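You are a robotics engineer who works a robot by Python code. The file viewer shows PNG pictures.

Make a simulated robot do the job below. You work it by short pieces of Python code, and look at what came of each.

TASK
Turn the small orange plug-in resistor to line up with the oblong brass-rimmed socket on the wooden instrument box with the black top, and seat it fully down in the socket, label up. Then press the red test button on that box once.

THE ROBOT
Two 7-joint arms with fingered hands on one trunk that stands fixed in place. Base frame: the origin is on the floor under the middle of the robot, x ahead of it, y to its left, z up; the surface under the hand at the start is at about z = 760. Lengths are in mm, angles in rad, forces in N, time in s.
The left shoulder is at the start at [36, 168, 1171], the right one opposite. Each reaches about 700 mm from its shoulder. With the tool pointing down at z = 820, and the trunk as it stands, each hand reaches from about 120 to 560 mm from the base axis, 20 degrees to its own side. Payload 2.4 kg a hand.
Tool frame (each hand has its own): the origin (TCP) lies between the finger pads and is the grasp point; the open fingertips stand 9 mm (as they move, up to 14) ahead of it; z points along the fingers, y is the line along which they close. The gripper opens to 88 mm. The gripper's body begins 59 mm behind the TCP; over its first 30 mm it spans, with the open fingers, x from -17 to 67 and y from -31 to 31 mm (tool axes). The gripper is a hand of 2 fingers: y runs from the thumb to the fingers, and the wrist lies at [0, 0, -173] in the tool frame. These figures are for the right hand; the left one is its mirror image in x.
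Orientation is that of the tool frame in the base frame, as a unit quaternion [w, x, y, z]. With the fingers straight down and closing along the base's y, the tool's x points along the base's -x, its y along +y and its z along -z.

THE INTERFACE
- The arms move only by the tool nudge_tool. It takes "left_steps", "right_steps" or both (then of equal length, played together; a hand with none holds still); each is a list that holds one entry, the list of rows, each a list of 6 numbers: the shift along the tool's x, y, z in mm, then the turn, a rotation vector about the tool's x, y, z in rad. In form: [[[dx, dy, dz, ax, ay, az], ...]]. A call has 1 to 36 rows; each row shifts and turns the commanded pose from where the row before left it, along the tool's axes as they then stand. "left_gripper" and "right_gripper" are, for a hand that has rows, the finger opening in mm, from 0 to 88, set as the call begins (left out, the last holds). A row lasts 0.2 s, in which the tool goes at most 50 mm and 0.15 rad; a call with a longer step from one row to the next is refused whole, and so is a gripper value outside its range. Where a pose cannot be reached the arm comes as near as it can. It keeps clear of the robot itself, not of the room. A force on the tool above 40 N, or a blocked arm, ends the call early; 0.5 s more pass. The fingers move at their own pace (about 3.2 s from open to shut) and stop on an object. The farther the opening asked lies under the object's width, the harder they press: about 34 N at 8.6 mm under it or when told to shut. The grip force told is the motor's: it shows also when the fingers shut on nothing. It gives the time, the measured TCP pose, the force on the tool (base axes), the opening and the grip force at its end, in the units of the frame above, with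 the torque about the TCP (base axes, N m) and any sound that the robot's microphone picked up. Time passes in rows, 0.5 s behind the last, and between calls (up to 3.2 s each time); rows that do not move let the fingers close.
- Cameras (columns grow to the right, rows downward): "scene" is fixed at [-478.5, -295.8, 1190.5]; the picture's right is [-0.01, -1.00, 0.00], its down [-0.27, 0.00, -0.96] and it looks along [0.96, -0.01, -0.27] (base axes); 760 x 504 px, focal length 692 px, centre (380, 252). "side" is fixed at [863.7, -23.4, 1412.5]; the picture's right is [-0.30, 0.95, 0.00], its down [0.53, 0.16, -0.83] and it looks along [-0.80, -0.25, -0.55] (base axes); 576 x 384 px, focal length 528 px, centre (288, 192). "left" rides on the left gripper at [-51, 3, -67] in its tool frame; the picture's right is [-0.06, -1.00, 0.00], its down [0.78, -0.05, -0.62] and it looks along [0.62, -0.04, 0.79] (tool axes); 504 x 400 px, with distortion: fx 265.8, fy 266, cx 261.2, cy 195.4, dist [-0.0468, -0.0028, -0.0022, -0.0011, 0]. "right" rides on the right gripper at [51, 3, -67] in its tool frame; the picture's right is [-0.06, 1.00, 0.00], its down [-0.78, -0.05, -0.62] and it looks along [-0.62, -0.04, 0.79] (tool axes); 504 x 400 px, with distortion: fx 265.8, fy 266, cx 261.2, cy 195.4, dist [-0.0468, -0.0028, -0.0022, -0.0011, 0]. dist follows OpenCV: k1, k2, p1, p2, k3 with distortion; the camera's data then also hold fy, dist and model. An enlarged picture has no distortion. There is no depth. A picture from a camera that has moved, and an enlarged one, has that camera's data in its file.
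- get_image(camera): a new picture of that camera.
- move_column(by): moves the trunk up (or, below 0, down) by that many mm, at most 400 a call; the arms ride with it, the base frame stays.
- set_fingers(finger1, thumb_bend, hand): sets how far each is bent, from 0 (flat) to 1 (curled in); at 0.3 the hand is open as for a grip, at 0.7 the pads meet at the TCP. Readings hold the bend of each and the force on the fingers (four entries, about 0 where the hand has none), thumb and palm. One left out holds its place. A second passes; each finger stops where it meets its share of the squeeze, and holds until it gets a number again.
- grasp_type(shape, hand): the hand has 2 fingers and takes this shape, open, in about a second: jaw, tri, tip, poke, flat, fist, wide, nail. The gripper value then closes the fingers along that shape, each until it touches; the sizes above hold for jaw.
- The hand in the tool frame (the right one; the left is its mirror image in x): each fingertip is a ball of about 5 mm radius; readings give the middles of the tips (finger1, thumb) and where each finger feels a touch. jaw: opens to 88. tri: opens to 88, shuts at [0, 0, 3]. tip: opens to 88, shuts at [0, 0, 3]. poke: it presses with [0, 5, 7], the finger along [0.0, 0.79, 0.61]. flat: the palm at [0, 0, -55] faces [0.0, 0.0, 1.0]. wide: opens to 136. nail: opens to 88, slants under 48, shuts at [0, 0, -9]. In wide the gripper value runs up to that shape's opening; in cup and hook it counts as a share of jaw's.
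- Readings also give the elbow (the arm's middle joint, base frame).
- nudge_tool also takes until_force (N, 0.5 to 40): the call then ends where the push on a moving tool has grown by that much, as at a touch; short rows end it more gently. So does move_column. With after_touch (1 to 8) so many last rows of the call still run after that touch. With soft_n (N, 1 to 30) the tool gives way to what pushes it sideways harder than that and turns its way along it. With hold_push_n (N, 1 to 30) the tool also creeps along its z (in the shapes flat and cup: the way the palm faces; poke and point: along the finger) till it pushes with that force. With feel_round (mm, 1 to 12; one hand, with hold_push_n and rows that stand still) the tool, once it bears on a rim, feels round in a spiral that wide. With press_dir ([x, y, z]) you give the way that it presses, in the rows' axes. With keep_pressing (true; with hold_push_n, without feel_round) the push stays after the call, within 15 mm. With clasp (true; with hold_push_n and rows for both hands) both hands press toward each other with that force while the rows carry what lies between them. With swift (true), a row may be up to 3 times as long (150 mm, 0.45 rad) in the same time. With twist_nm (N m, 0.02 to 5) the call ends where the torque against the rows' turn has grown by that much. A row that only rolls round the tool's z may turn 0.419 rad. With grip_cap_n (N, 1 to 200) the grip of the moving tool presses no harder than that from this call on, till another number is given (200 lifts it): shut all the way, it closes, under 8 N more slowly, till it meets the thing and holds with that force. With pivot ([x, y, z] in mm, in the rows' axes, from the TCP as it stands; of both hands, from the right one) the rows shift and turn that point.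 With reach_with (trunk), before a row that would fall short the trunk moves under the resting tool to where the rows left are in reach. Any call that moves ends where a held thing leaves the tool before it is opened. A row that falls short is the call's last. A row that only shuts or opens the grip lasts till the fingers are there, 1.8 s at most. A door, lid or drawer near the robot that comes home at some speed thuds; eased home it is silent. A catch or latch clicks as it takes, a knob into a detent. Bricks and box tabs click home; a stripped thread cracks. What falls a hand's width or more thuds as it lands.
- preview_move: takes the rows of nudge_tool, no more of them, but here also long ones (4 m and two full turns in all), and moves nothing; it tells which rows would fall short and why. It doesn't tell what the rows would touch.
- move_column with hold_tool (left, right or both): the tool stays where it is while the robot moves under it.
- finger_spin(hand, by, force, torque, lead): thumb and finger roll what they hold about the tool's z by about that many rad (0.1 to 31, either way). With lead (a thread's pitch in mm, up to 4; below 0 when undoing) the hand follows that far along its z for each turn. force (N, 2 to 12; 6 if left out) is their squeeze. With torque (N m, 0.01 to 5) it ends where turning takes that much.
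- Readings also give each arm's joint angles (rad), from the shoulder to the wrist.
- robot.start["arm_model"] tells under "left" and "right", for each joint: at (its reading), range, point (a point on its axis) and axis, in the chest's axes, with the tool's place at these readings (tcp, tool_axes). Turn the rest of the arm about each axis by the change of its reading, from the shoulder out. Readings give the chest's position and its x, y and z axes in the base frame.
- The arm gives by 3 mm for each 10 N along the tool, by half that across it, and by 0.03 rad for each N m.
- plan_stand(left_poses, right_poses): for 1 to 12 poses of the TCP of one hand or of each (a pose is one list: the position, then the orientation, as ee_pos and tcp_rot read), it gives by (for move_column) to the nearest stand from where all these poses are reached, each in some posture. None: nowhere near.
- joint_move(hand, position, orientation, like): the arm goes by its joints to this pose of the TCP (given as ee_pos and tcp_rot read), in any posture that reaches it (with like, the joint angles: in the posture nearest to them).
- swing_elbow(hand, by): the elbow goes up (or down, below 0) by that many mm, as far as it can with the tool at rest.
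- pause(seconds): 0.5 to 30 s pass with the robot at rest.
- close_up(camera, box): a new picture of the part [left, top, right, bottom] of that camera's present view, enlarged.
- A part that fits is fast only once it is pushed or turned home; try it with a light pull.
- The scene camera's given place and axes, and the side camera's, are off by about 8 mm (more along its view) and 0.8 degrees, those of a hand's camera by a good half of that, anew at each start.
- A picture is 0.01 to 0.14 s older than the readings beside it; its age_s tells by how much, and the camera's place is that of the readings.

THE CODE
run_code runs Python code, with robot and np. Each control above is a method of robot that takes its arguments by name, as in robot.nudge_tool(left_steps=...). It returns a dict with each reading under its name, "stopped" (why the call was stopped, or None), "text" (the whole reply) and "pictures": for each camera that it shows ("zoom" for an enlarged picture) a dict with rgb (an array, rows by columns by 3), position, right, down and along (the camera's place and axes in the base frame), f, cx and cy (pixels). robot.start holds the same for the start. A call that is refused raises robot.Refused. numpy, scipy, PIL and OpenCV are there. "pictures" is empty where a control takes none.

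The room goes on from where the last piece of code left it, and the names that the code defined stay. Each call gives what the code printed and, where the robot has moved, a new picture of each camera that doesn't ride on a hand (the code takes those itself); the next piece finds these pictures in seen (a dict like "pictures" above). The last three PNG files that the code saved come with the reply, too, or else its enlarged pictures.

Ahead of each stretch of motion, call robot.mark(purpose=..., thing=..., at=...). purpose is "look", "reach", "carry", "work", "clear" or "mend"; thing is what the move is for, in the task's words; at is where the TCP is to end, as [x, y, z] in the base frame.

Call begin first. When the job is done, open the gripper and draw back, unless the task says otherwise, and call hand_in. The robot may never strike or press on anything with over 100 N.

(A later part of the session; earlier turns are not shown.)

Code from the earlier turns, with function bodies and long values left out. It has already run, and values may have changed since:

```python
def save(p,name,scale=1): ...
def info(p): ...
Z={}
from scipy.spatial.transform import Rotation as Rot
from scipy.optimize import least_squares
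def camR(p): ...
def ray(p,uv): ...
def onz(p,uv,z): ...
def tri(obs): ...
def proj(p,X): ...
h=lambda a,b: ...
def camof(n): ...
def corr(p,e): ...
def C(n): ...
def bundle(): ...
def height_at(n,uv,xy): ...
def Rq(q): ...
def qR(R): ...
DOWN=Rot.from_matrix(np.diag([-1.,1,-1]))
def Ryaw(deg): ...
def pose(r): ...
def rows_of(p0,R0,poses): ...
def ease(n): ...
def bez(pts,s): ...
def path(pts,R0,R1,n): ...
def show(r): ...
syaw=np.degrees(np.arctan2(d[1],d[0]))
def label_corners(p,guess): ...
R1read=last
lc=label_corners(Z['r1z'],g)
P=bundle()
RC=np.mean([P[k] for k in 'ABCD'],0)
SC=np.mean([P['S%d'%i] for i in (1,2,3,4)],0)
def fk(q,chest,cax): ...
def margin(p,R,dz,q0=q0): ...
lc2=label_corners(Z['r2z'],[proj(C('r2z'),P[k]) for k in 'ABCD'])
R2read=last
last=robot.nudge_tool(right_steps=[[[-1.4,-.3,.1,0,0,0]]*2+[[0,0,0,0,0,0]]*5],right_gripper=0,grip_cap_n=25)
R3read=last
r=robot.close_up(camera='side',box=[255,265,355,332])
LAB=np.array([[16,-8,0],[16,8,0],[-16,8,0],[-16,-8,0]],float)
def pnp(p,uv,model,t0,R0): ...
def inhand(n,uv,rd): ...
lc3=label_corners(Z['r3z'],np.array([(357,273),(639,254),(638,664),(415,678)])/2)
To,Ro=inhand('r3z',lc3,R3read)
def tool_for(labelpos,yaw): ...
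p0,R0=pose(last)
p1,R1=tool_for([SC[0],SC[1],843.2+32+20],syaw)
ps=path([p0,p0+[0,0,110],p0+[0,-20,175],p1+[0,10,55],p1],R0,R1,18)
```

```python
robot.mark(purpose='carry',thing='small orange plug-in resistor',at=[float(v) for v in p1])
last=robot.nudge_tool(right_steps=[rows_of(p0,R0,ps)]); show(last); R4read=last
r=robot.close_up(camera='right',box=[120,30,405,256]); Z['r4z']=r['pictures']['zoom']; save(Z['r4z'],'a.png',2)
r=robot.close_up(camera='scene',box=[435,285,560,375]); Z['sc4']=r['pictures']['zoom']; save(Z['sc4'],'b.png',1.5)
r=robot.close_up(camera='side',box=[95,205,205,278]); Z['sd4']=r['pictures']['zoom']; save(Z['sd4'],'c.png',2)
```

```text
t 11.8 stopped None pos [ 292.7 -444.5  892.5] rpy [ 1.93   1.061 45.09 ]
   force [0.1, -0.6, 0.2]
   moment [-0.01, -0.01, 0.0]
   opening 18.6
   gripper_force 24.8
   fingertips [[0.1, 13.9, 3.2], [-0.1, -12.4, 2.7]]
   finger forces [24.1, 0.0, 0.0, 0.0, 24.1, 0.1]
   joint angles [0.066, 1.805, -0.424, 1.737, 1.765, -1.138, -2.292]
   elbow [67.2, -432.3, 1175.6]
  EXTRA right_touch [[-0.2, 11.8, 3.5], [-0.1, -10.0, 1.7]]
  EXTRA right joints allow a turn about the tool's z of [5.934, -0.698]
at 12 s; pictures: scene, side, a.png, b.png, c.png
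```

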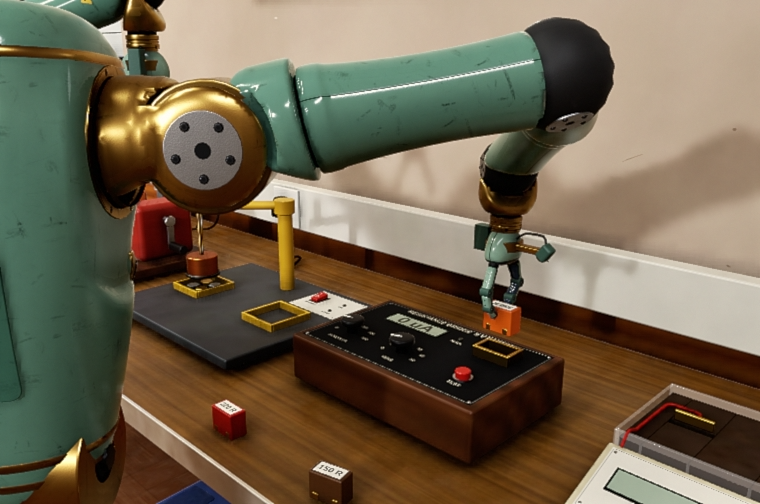

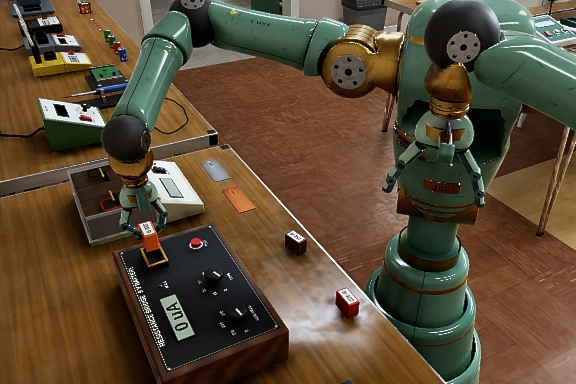

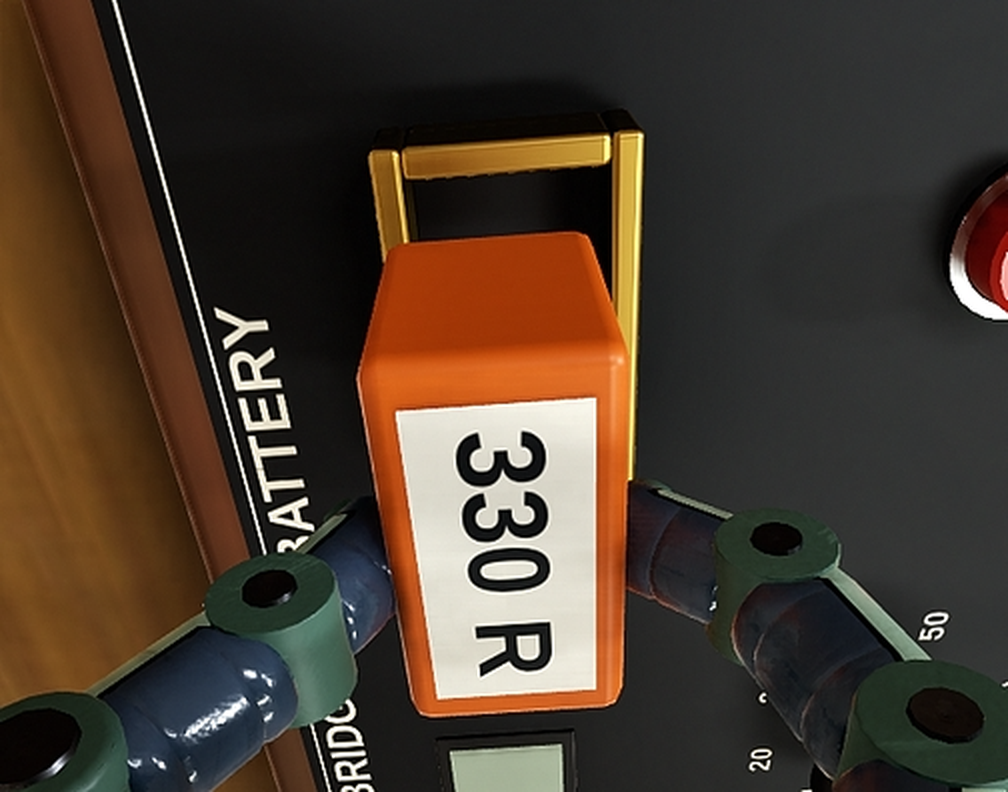

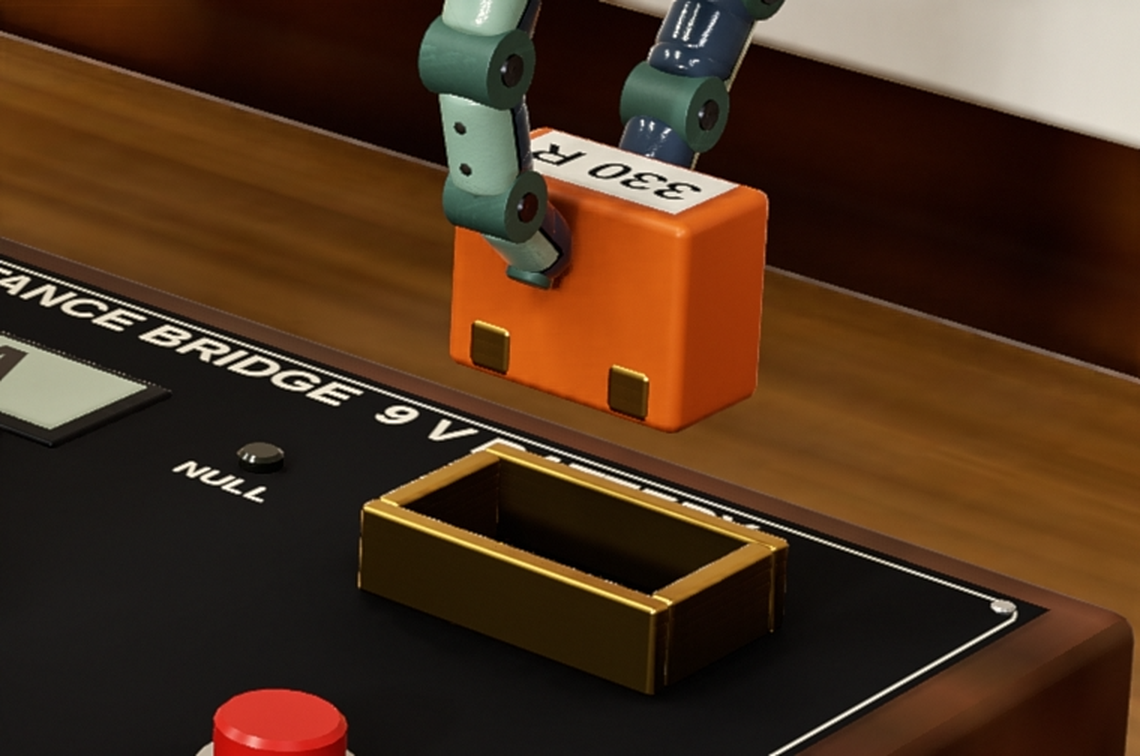

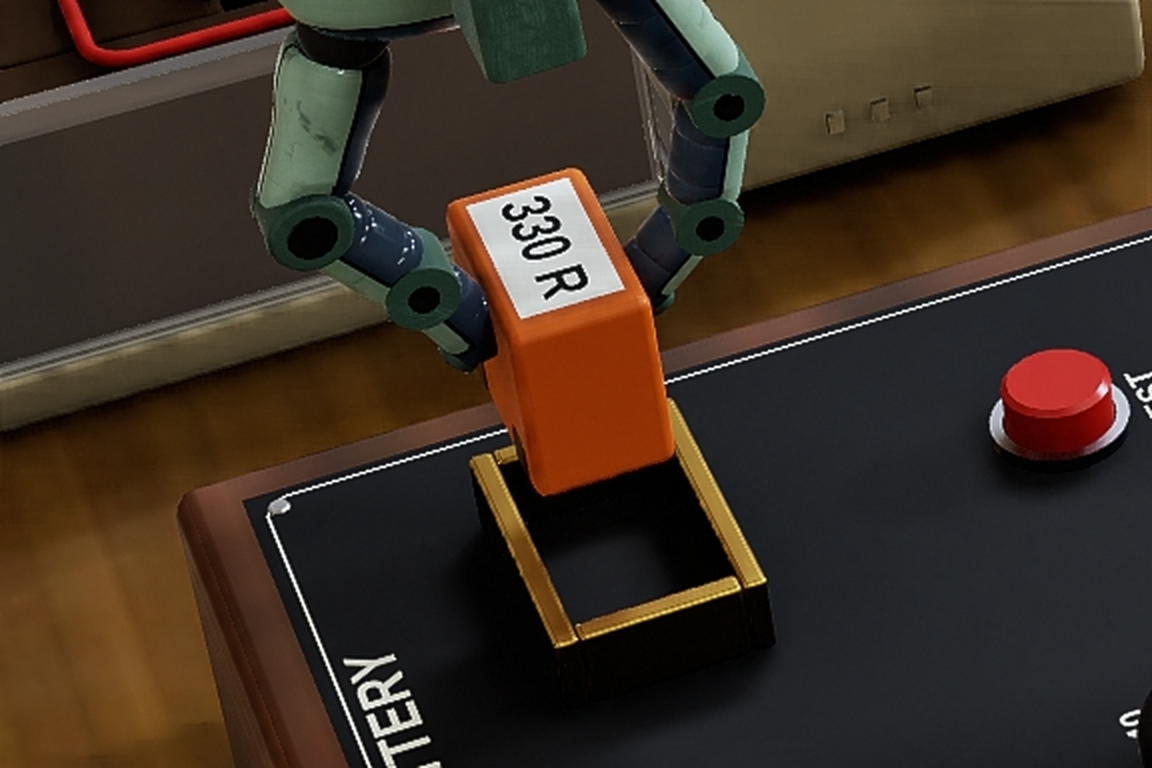

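```python
lc4=label_corners(Z['r4z'],np.array([(396,411),(596,397),(596,690),(436,699)])/2)
To,Ro=inhand('r4z',lc4,R4read)
b=label_corners(Z['sd4'],np.array([(465,206),(568,177),(625,288),(521,319)])/2)
a=np.array([(738,185),(675,214),(np.nan,np.nan),(553,131)])/1.5
def multi(obs,t0,R0):
    def f(x):
        X=x[:3]+(R0*Rot.from_rotvec(x[3:])).apply(LAB)
        return np.concatenate([proj(C(n),m)-u for n,uv in obs for m,u in zip(X,uv) if np.isfinite(u[0])])
    s=least_squares(f,np.r_[t0,0,0,0],x_scale='jac'); return s.x[:3],R0*Rot.from_rotvec(s.x[3:]),np.abs(s.fun).max()
p,R=pose(last)
t,Rr,e=multi([('sd4',b),('sc4',a)],p,R); print('fixed cams',t,(Rr*DOWN.inv()).as_euler('xyz',degrees=True),e)
RS=Ryaw(syaw)
print('label rel socket',RS.inv().apply(t-SC),'bottom',RS.inv().apply(t+Rr.apply([0,0,32])-SC),np.degrees((RS.inv()*Rr).as_rotvec()))
th=p+R.apply(To);Rh=R*Ro
print('hand: label rel socket',RS.inv().apply(th-SC),'bottom',RS.inv().apply(th+Rh.apply([0,0,32])-SC),np.degrees((RS.inv()*Rh).as_rotvec()))
for z in (843.2,842):
  for uv in [(368,152),(645,131),(402,180),(612,164),(635,478)]: print(z,uv,RS.inv().apply(onz(C('r4z'),h(*uv),z)-SC))
for k,uv in [('D1',(562,744)),('D4',(449,751))]: print(k,RS.inv().apply(onz(C('r4z'),h(*uv),P[k][2])-P[k]))
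for i in (1,2,3,4): print(RS.inv().apply(P['S%d'%i]-SC))
for uv in [(114,0),(215,385)]: print('line',RS.inv().apply(onz(C('r4z'),h(*uv),829.5)-SC))
```

```text
r4z label [ 290.555 -444.597  897.592] [-0.057 -0.06  45.324] tool [ 1.677  1.62  -5.011] [ 1.989 -1.117 -0.253] err 0.017440051682314106
fixed cams [ 292.495 -446.177  897.273] [ 0.159  0.088 45.373] 1.030952818972878
label rel socket [  1.445  -2.884 -54.09 ] bottom [  1.494  -2.795 -22.09 ] [-0.159  0.088 -0.11 ]
hand: label rel socket [  1.688  -0.394 -54.41 ] bottom [  1.654  -0.425 -22.41 ] [ 0.057 -0.06  -0.062]
843.2 (368, 152) [ 25.664 -14.492  -0.017]
843.2 (645, 131) [25.708 19.276 -0.017]
843.2 (402, 180) [ 22.187 -10.769  -0.017]
843.2 (612, 164) [22.249 15.322 -0.017]
843.2 (635, 478) [-23.109  19.433  -0.017]
842 (368, 152) [ 25.421 -14.642   1.183]
842 (645, 131) [25.465 19.464  1.183]
842 (402, 180) [ 21.908 -10.882   1.183]
842 (612, 164) [21.971 15.471  1.183]
842 (635, 478) [-23.841  19.622   1.183]
D1 [-0.806  2.408  0.   ]
D4 [-0.752  2.398  0.   ]
[25.77 16.62  0.1 ]
[-25.706  16.805  -0.094]
[-25.67  -16.668   0.085]
[ 25.606 -16.756  -0.092]
line [ 42.268 -44.891  13.683]
line [ -9.27  -45.449  13.683]
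at 12 s; pictures: none, as the robot has not moved
```

```python
p0,R0=pose(last)
p1=p0+RS.apply([-1.55,2.8,19.0])
robot.mark(purpose='carry',thing='small orange plug-in resistor',at=[float(v) for v in p1])
ps=path([p0,p1+[0,0,8],p1],R0,R0,4)
last=robot.nudge_tool(right_steps=[rows_of(p0,R0,ps)]); show(last)
def measure(tag,rd,pics=True):
    global To,Ro
    p,R=pose(rd)
    n='r%sz'%tag; Z[n]=robot.close_up(camera='right',box=[120,30,405,256])['pictures']['zoom']
    Z['sc'+tag]=robot.close_up(camera='scene',box=[440,300,560,385])['pictures']['zoom']
    Z['sd'+tag]=robot.close_up(camera='side',box=[105,210,215,283])['pictures']['zoom']
    if pics: save(Z[n],'a.png',2); save(Z['sc'+tag],'b.png',1.5); save(Z['sd'+tag],'c.png',2)
    X=p+R.apply(To+Ro.apply(LAB))
    l=label_corners(Z[n],[proj(C(n),x) for x in X]); To,Ro=inhand(n,l,rd)
    X=p+R.apply(To+Ro.apply(LAB))+[1.9,-1.6,-.3]
    b=label_corners(Z['sd'+tag],[proj(C('sd'+tag),x) for x in X])
    c=np.mean([onz(C('sd'+tag),u,x[2]) for u,x in zip(b,X)],0)
    print('side cam: label rel socket',RS.inv().apply(c-SC),'bottom',RS.inv().apply(c+(R*Ro).apply([0,0,32])-SC),np.degrees((RS.inv()*R*Ro).as_rotvec()))
measure('5',last)
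```

```text
t 13.1 stopped None pos [ 289.5 -439.9  872.9] rpy [ 1.93   1.061 45.09 ]
   force [-0.2, 0.0, 0.1]
   moment [-0.03, 0.0, 0.02]
   opening 18.6
   gripper_force 25.1
   fingertips [[0.1, 13.9, 3.2], [-0.1, -12.4, 2.7]]
   finger forces [24.2, 0.0, 0.0, 0.1, 24.0, 0.0]
   joint angles [0.037, 1.759, -0.421, 1.735, 1.712, -1.114, -2.269]
   elbow [67.1, -434.0, 1160.9]
  EXTRA right_touch [[0.0, 12.5, 2.6], [-0.8, -10.0, 2.0]]
  EXTRA right joints allow a turn about the tool's z of [5.934, -0.698]
r5z label [ 290.568 -435.322  869.674] [ -3.006 -13.134  43.738] tool [-4.055  2.368  3.233] [  5.054 -14.186   1.482] err 1.4383262753584063
side cam: label rel socket [  0.582   2.83  -26.191] bottom [-6.632  0.959  4.929] [  3.168 -13.091   1.862]
at 13 s; pictures: scene, side, a.png, b.png, c.png
```

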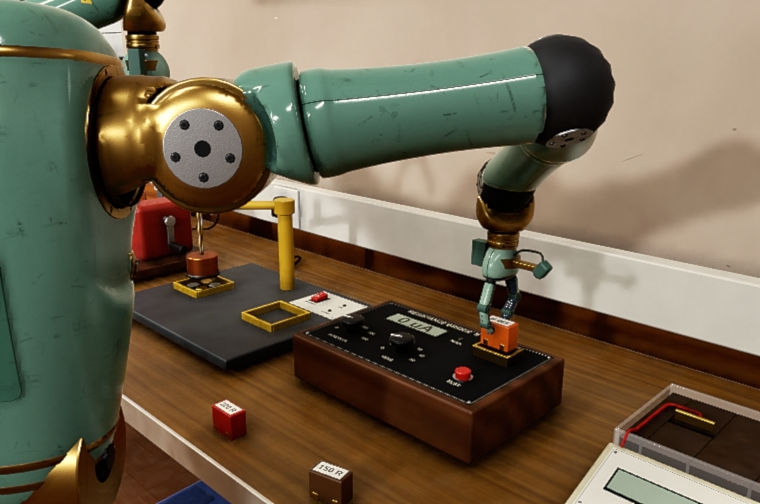

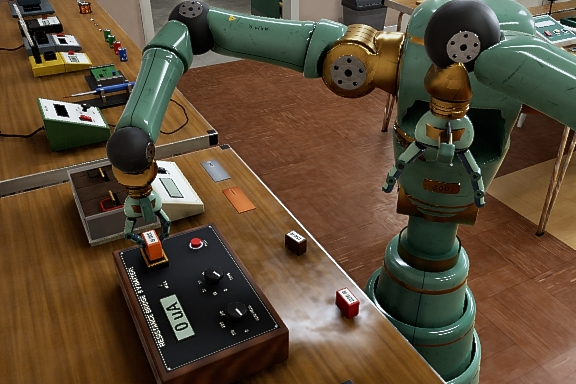

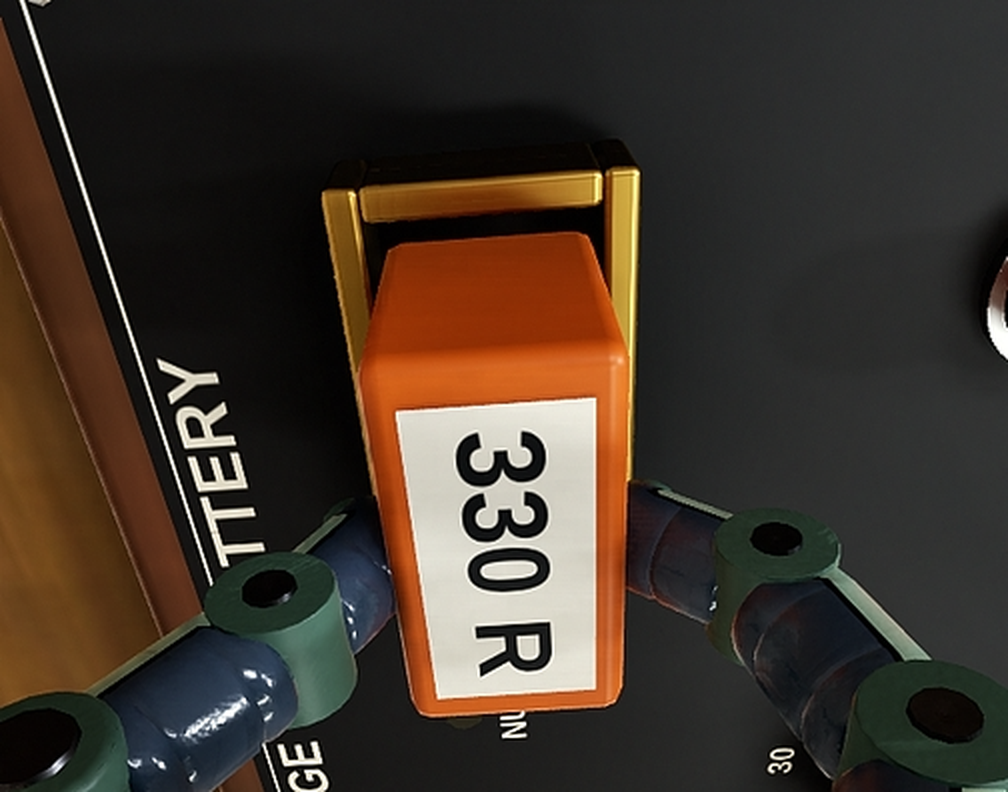

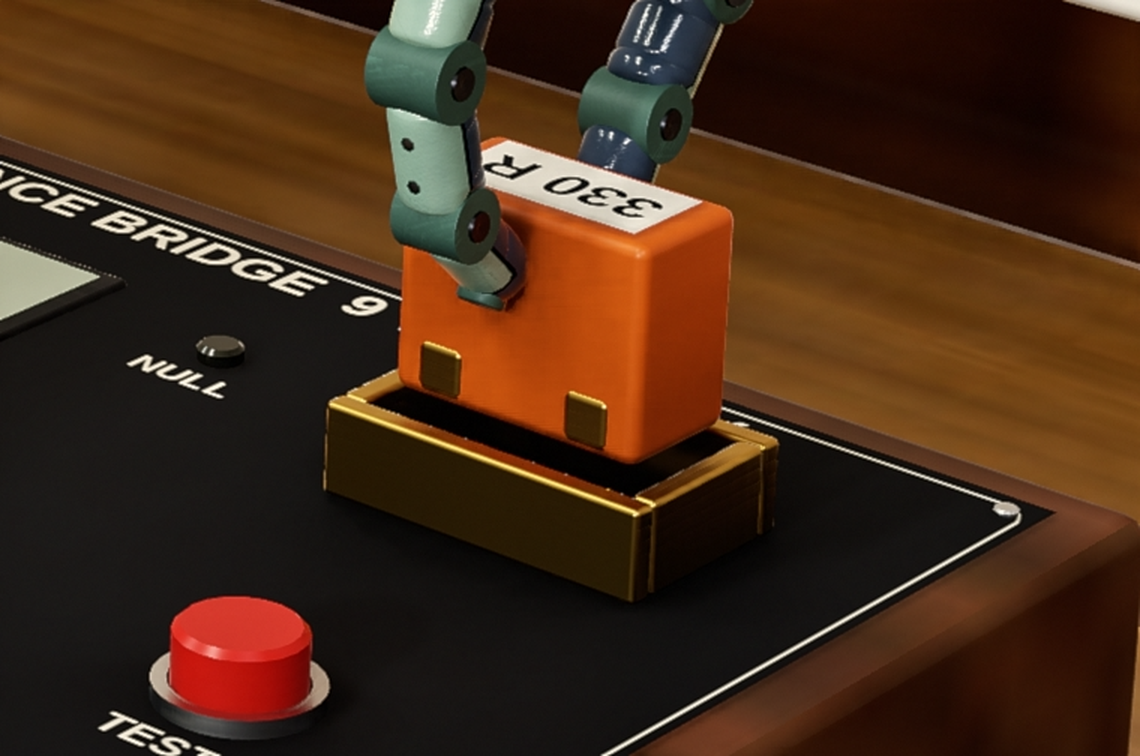

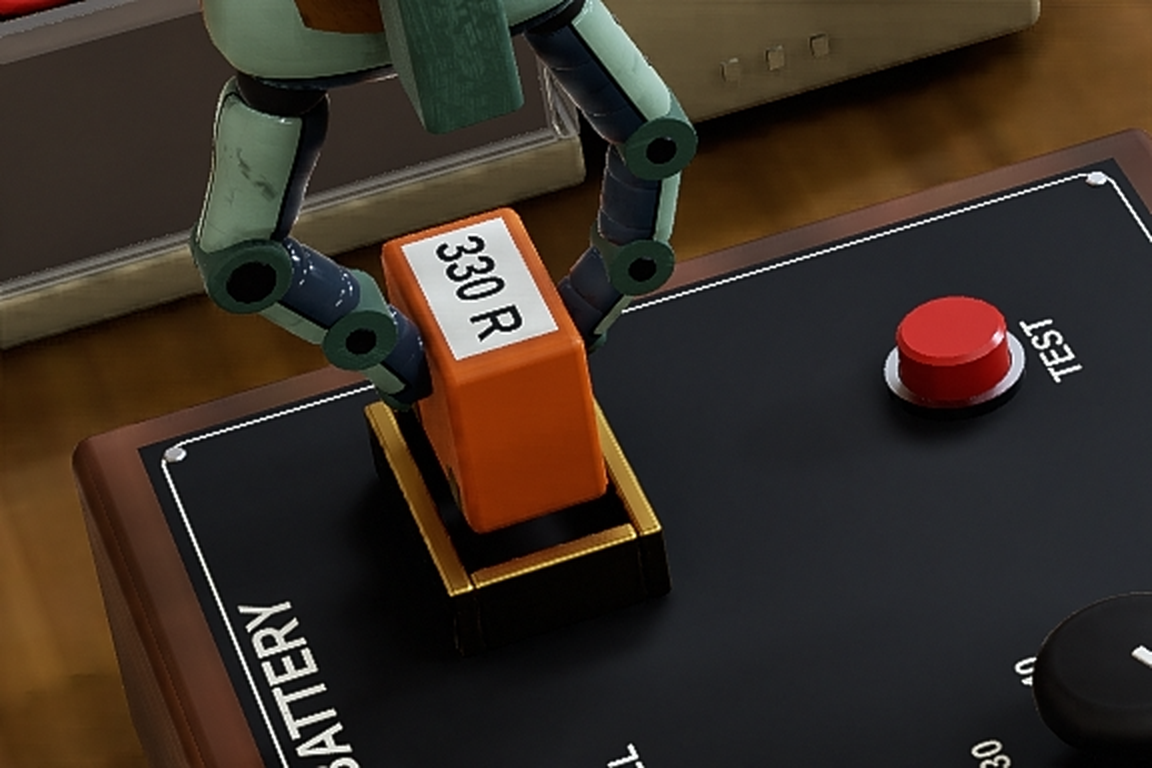

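```python
R5read=last
To,Ro=inhand('r5z',lc4,last)
b=np.array([(400,246),(502,217),(559,328),(456,360)])/2
a=np.array([(702,201),(635,234),(np.nan,np.nan),(509,141)])/1.5
p,R=pose(last)
t,Rr,e=multi([('sd5',b),('sc5',a)],p,R); print('fixed cams',t,e)
print('label rel socket',RS.inv().apply(t-SC),np.degrees((RS.inv()*Rr).as_rotvec()))
th=p+R.apply(To);Rh=R*Ro
print('hand: bottom',RS.inv().apply(th+Rh.apply([0,0,32])-SC))
for uv in [(321,191),(641,167),(362,223),(604,205)]: print(uv,RS.inv().apply(onz(C('r5z'),h(*uv),843.2)-SC))
```

```text
r5z label [ 289.347 -442.614  879.041] [-0.027 -0.108 45.209] tool [ 2.143 -1.601 -6.16 ] [ 1.958 -1.167 -0.138] err 0.018715728158667844
fixed cams [ 290.304 -443.737  878.221] 1.3909803875178568
label rel socket [  1.254   0.39  -35.038] [-0.23  -0.01   0.039]
hand: bottom [ 1.069  1.845 -3.858]
(321, 191) [ 25.437 -15.35   -0.017]
(641, 167) [25.414 18.39  -0.017]
(362, 223) [ 21.89  -11.555  -0.017]
(604, 205) [21.879 14.536 -0.017]
at 13 s; pictures: none, as the robot has not moved
```

```python
p0,R0=pose(last)
offs=[[-.9,-.25,2],[-1.1,-.3,5]]+[[-1.1,-.3,z] for z in (8,11,13.5,15,16,17,18,19,20,21,22)]
ps=[(p0+RS.apply(o),R0) for o in offs]
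robot.mark(purpose='work',thing='small orange plug-in resistor',at=[float(v) for v in p0+RS.apply([-1.1,-.3,17])])
last=robot.nudge_tool(right_steps=[rows_of(p0,R0,ps)],until_force=7); show(last); print(last['text'][-400:])
def pics(tag):
    n='r%sz'%tag; Z[n]=robot.close_up(camera='right',box=[120,30,405,256])['pictures']['zoom']
    Z['sc'+tag]=robot.close_up(camera='scene',box=[440,300,560,385])['pictures']['zoom']
    Z['sd'+tag]=robot.close_up(camera='side',box=[105,210,215,283])['pictures']['zoom']
    save(Z[n],'a.png',2); save(Z['sc'+tag],'b.png',1.5); save(Z['sd'+tag],'c.png',2)
pics('6')
```

```text
t 16.1 stopped stopped in row 13 (right hand): the force on the tool changed by as much as was asked; the commanded pose now lies on the row's line, as far along as the tool got pos [ 289.9 -438.6  856.7] rpy [ 1.93   1.059 45.196]
   force [0.6, 0.1, 3.6]
   moment [0.0, -0.06, -0.05]
   opening 18.3
   gripper_force 24.8
   fingertips [[0.1, 13.9, 3.2], [-0.1, -12.4, 2.7]]
   finger forces [24.9, 0.0, 0.0, 0.0, 24.9, 0.0]
   joint angles [0.003, 1.686, -0.377, 1.714, 1.642, -1.133, -2.255]
   elbow [69.5, -439.1, 1141.5]
  EXTRA right_touch [[0.6, 12.1, 2.9], [0.3, -9.2, 1.4]]
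  EXTRA right joints allow a turn about the tool's z of [5.236, -0.698]
  EXTRA stopped in row 13 (right hand) the force on the tool changed by as much as was asked; the commanded pose now lies on the row's line, as far along as the tool got
5]
right joints allow a turn about the tool's z of: [5.236, -0.698]
trunk travel left (down, up): [-354.0, 496.0]
chest position: [23.8, -1.6, 1124.6]
chest axes: [[0.9962, 0.0001, -0.0875], [0.0, 1.0, 0.0015], [0.0875, -0.0015, 0.9962]]
stopped in row 13 (right hand): the force on the tool changed by as much as was asked; the commanded pose now lies on the row's line, as far along as the tool got
at 16 s; pictures: scene, side, a.png, b.png, c.png
```

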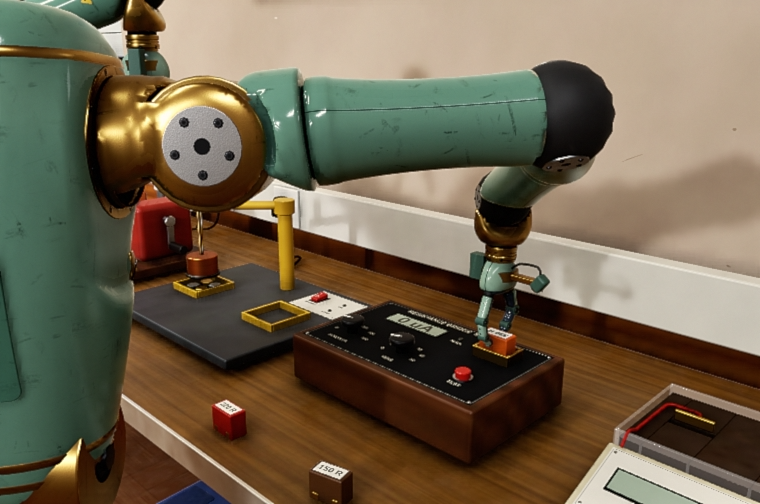

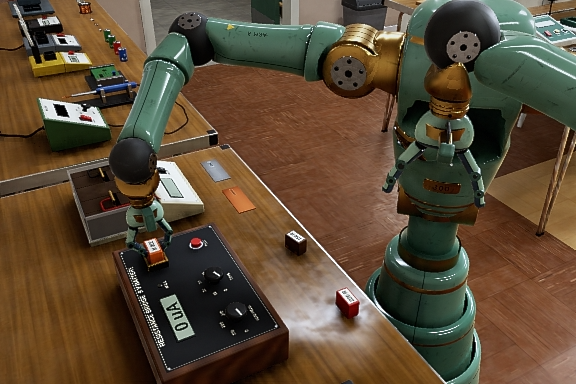

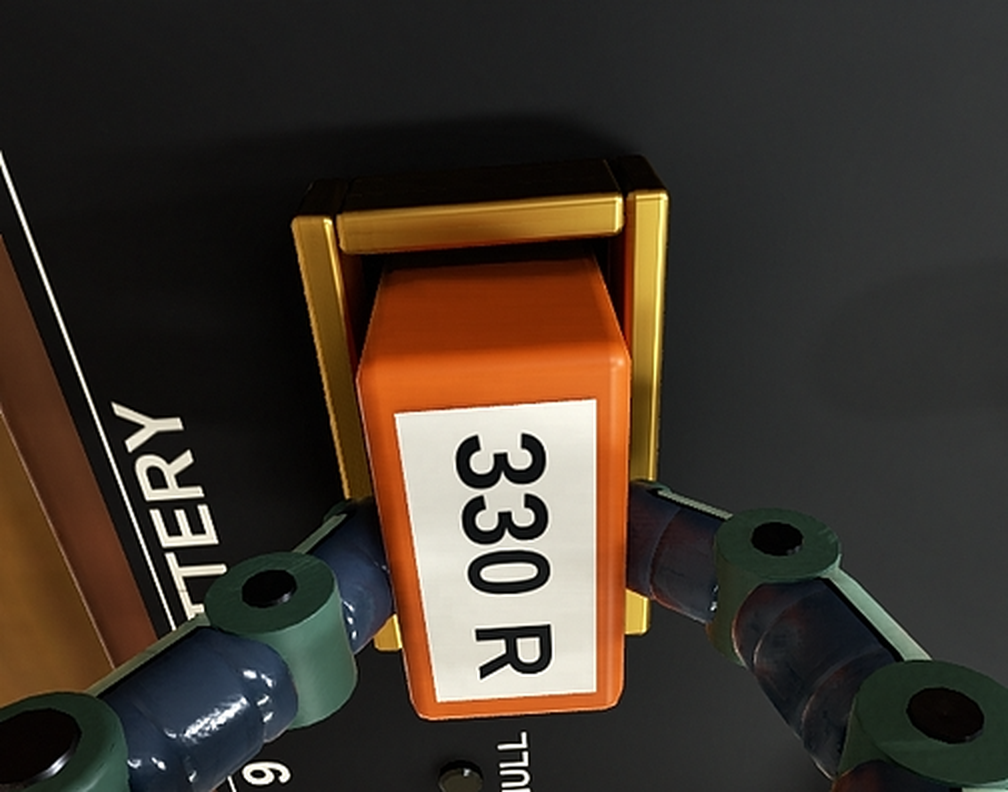

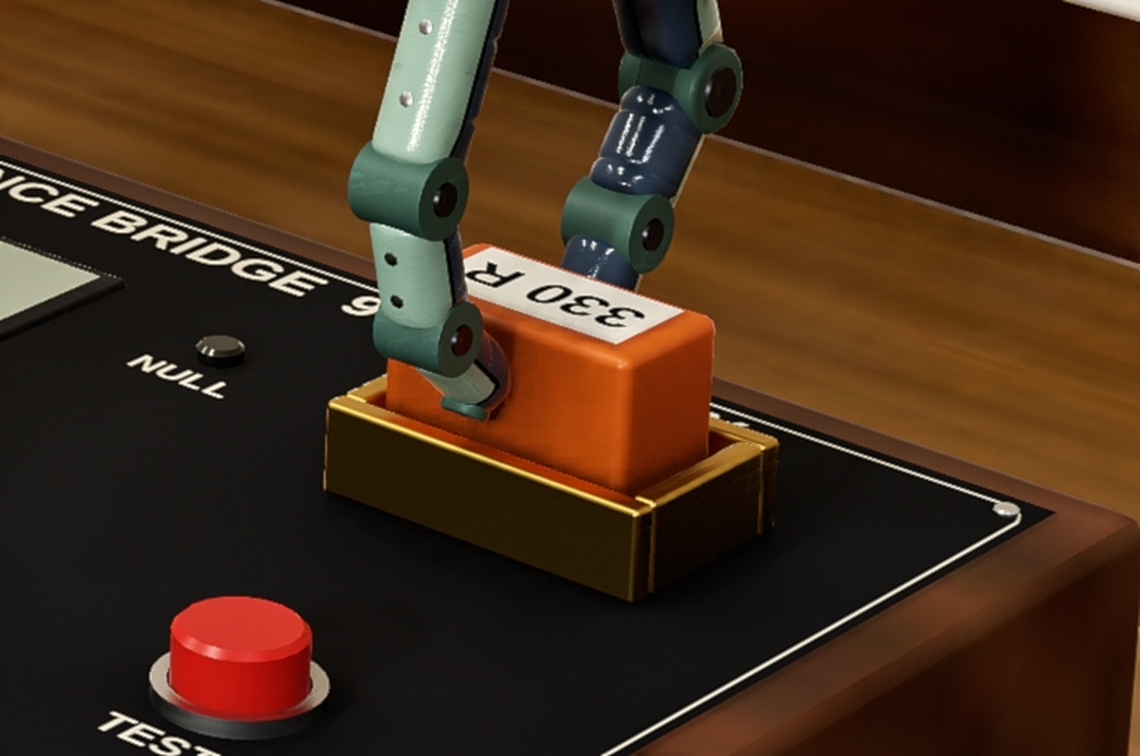

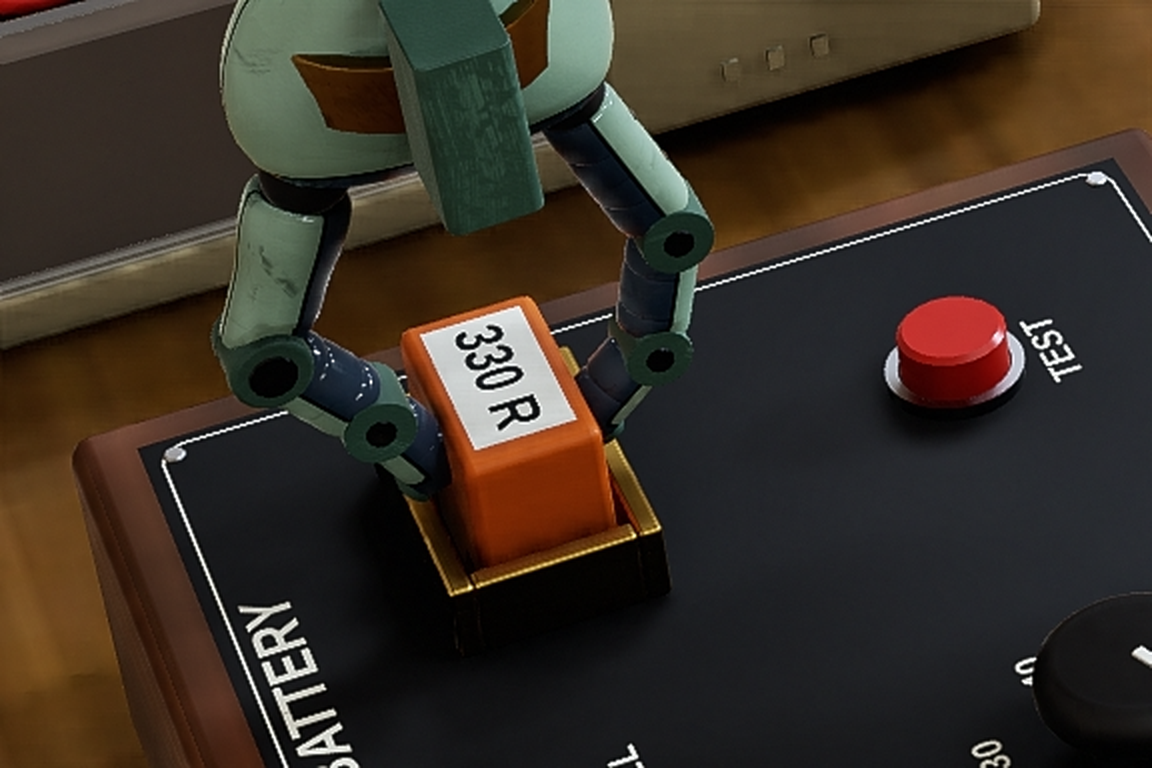

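```python
b=np.array([(419,333),(520,305),(577,418),(475,450)])/2
a=np.array([(684,310),(617,344),(np.nan,np.nan),(492,248)])/1.5
p,R=pose(last)
t,Rr,e=multi([('sd6',b),('sc6',a)],p,R); print('fixed cams',t,e)
print('label rel socket',RS.inv().apply(t-SC),np.degrees((RS.inv()*Rr).as_rotvec()))
print('panel corner',tri([(C('sc6'),(1056/1.5,513/1.5)),(C('sd6'),h(138,449))]))
print('sock base',height_at('sc6',(634/1.5,602/1.5),P['S1'][:2]))
m=(P['A']+P['B'])/2; u=(P['D']-P['A']);u/=np.linalg.norm(u)
print('res base on table',height_at('sc_res',(378,402),(m-3.3*u)[:2]), height_at('sd_res',(266,304),((P['C']+P['D'])/2+3.3*u)[:2]),RC[2])
BT,e=tri([(C('sc6'),(241/1.5,622/1.5)),(C('sd6'),h(951,327))]); print('button',BT,e,RS.inv().apply(BT-SC))
```

```text
fixed cams [ 291.558 -442.409  861.829] 1.1415164888268237
label rel socket [ -0.572   0.434 -18.646] [0.012 0.253 0.033]
panel corner (array([ 292.017, -513.495,  829.398]), array([0.114, 0.114]))
sock base [ 261.52  -449.728  830.41 ]
res base on table [ 250.259 -191.524  759.311] [ 288.44  -186.355  759.453] 791.5958049142146
button [ 235.028 -394.038  840.22 ] [0.046 0.046] [ 4.858 74.635  2.963]
at 16 s; pictures: none, as the robot has not moved
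```

```python
p0,R0=pose(last)
ps=[(p0+RS.apply([0,0,z]),R0) for z in (1,2,3,3.8,4.5)]
robot.mark(purpose='work',thing='small orange plug-in resistor',at=[float(v) for v in p0+[0,0,-.5]])
last=robot.nudge_tool(right_steps=[rows_of(p0,R0,ps)],until_force=14); show(last)
pics('7')
```

```text
t 17.4 stopped None pos [ 290.2 -441.1  855.4] rpy [ 1.631  0.935 45.191]
   force [-1.2, -0.3, 10.5]
   moment [0.01, -0.01, 0.01]
   opening 18.7
   gripper_force 25.0
   fingertips [[0.1, 13.9, 3.2], [-0.1, -12.4, 2.7]]
   finger forces [26.1, 0.0, 0.0, 0.1, 25.6, 0.0]
   joint angles [0.002, 1.672, -0.367, 1.707, 1.63, -1.141, -2.255]
   elbow [67.6, -438.7, 1140.3]
  EXTRA right_touch [[-0.9, 13.0, 2.7], [0.1, -8.5, 1.8]]
  EXTRA right joints allow a turn about the tool's z of [5.236, -0.698]
at 17 s; pictures: scene, side, a.png, b.png, c.png
```

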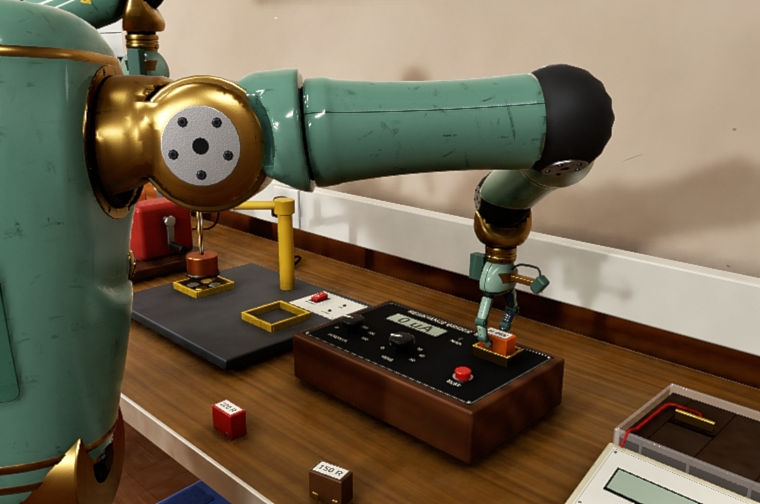

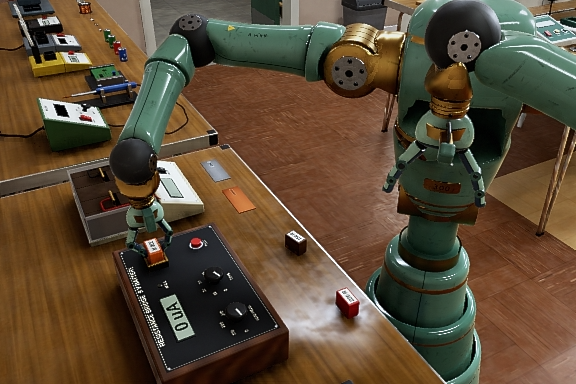

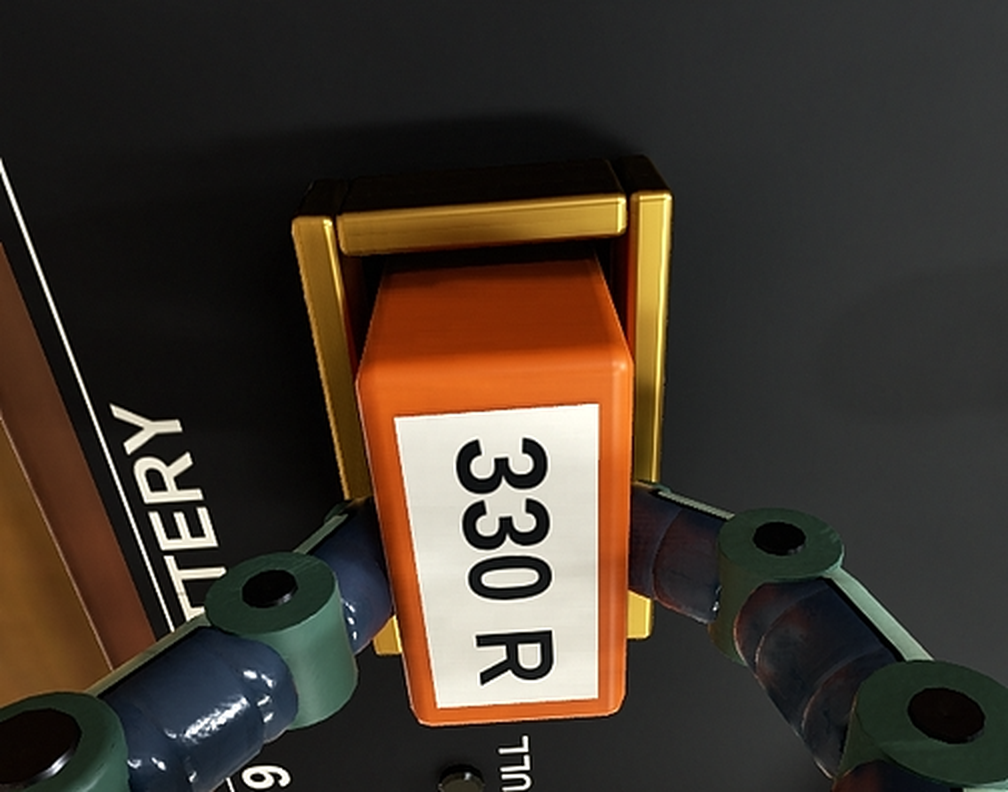

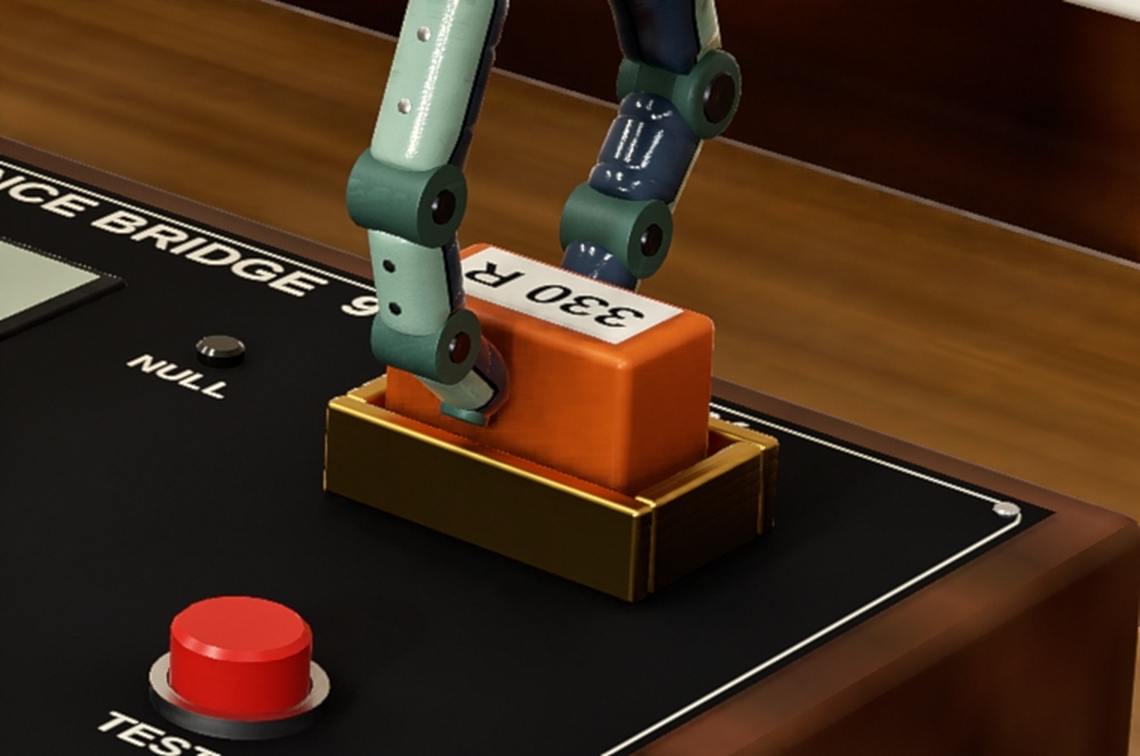

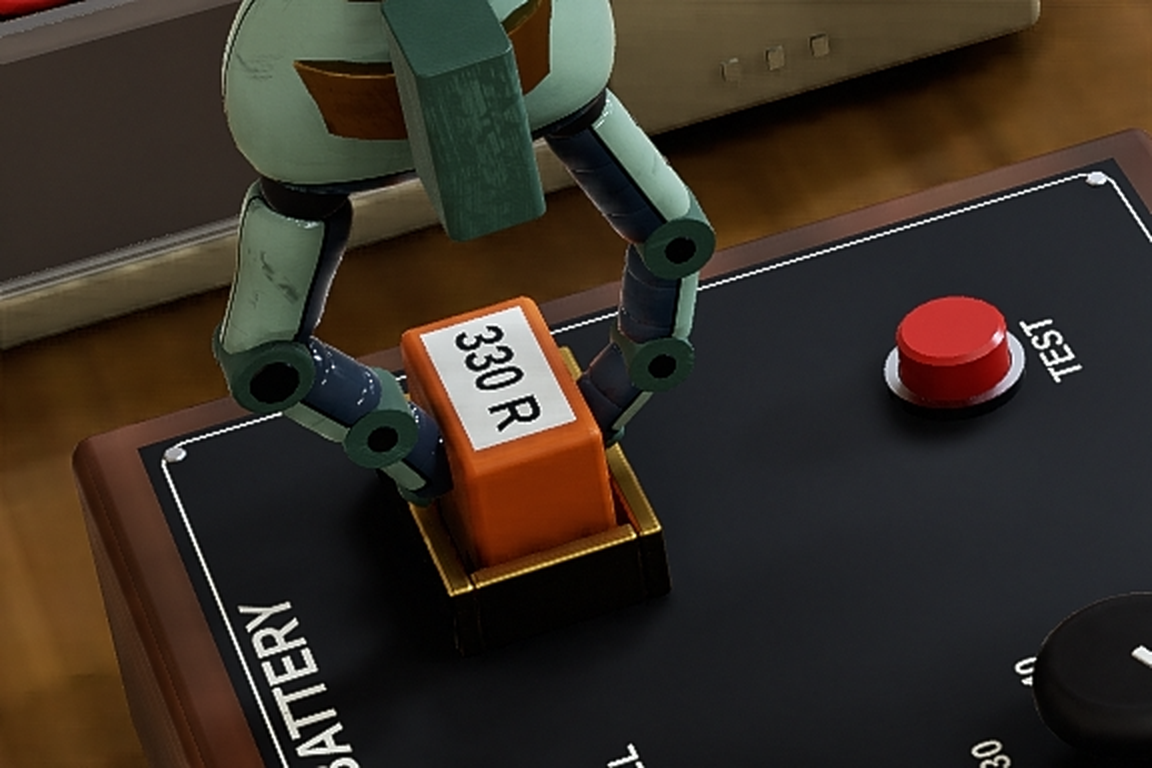

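```python
p0,R0=pose(last)
ps=[(p0+[0,0,z],R0) for z in (1.2,2.4,3,3.3,5,11,21,30)]
robot.mark(purpose='clear',thing='small orange plug-in resistor',at=[float(v) for v in p0+[0,0,27]])
last=robot.nudge_tool(right_steps=[rows_of(p0,R0,ps)],right_gripper=38); show(last)
if last['stopped'] is None and last['right_opening']>33 and last['right_ee_pos'][2]>878:
    p0,R0=pose(last); p1=np.array([233.6,-392.7,859.])
    ps=path([p0,p0+[-12,10,10],p1+[0,0,28],p1],R0,RS,8)
    robot.mark(purpose='reach',thing='red test button',at=[float(v) for v in p1])
    last=robot.nudge_tool(right_steps=[rows_of(p0,R0,ps)],right_gripper=0); show(last)
def pics2(tag):
    n='r%sz'%tag; Z[n]=robot.close_up(camera='right',box=[120,30,405,256])['pictures']['zoom']
    Z['sc'+tag]=robot.close_up(camera='scene',box=[380,295,545,405])['pictures']['zoom']
    Z['sd'+tag]=robot.close_up(camera='side',box=[125,205,240,282])['pictures']['zoom']
    save(Z[n],'a.png',2); save(Z['sc'+tag],'b.png',1.5); save(Z['sd'+tag],'c.png',2)
pics2('8')
```

```text
t 19.5 stopped None pos [ 290.7 -439.9  881.3] rpy [ 1.931  1.057 45.302]
   force [0.1, -0.2, 0.4]
   moment [-0.01, 0.0, 0.02]
   opening 38.1
   gripper_force 0.0
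   fingertips [[-0.4, 23.4, 3.4], [-0.1, -25.3, 2.9]]
   finger forces [0.0, 0.0, 0.1, 0.1, 0.0, 0.0]
   joint angles [0.054, 1.777, -0.422, 1.747, 1.728, -1.126, -2.267]
   elbow [68.0, -434.1, 1165.4]
  EXTRA right joints allow a turn about the tool's z of [5.934, -0.698]
t 21.5 stopped None pos [ 232.3 -392.2  859. ] rpy [-0.317  0.132 45.178]
   force [0.0, 0.3, 0.1]
   moment [0.0, 0.02, 0.01]
   opening 0.0
   gripper_force 3.3
   fingertips [[0.0, 4.5, 3.5], [-0.3, -1.6, 1.5]]
   finger forces [0.0, 0.0, 0.0, 0.0, 0.1, 0.0]
   joint angles [0.133, 1.972, -0.77, 2.112, 1.593, -0.764, -1.998]
   elbow [57.6, -424.8, 1213.5]
  EXTRA right joints allow a turn about the tool's z of [5.934, -0.873]
at 21 s; pictures: scene, side, a.png, b.png, c.png
```

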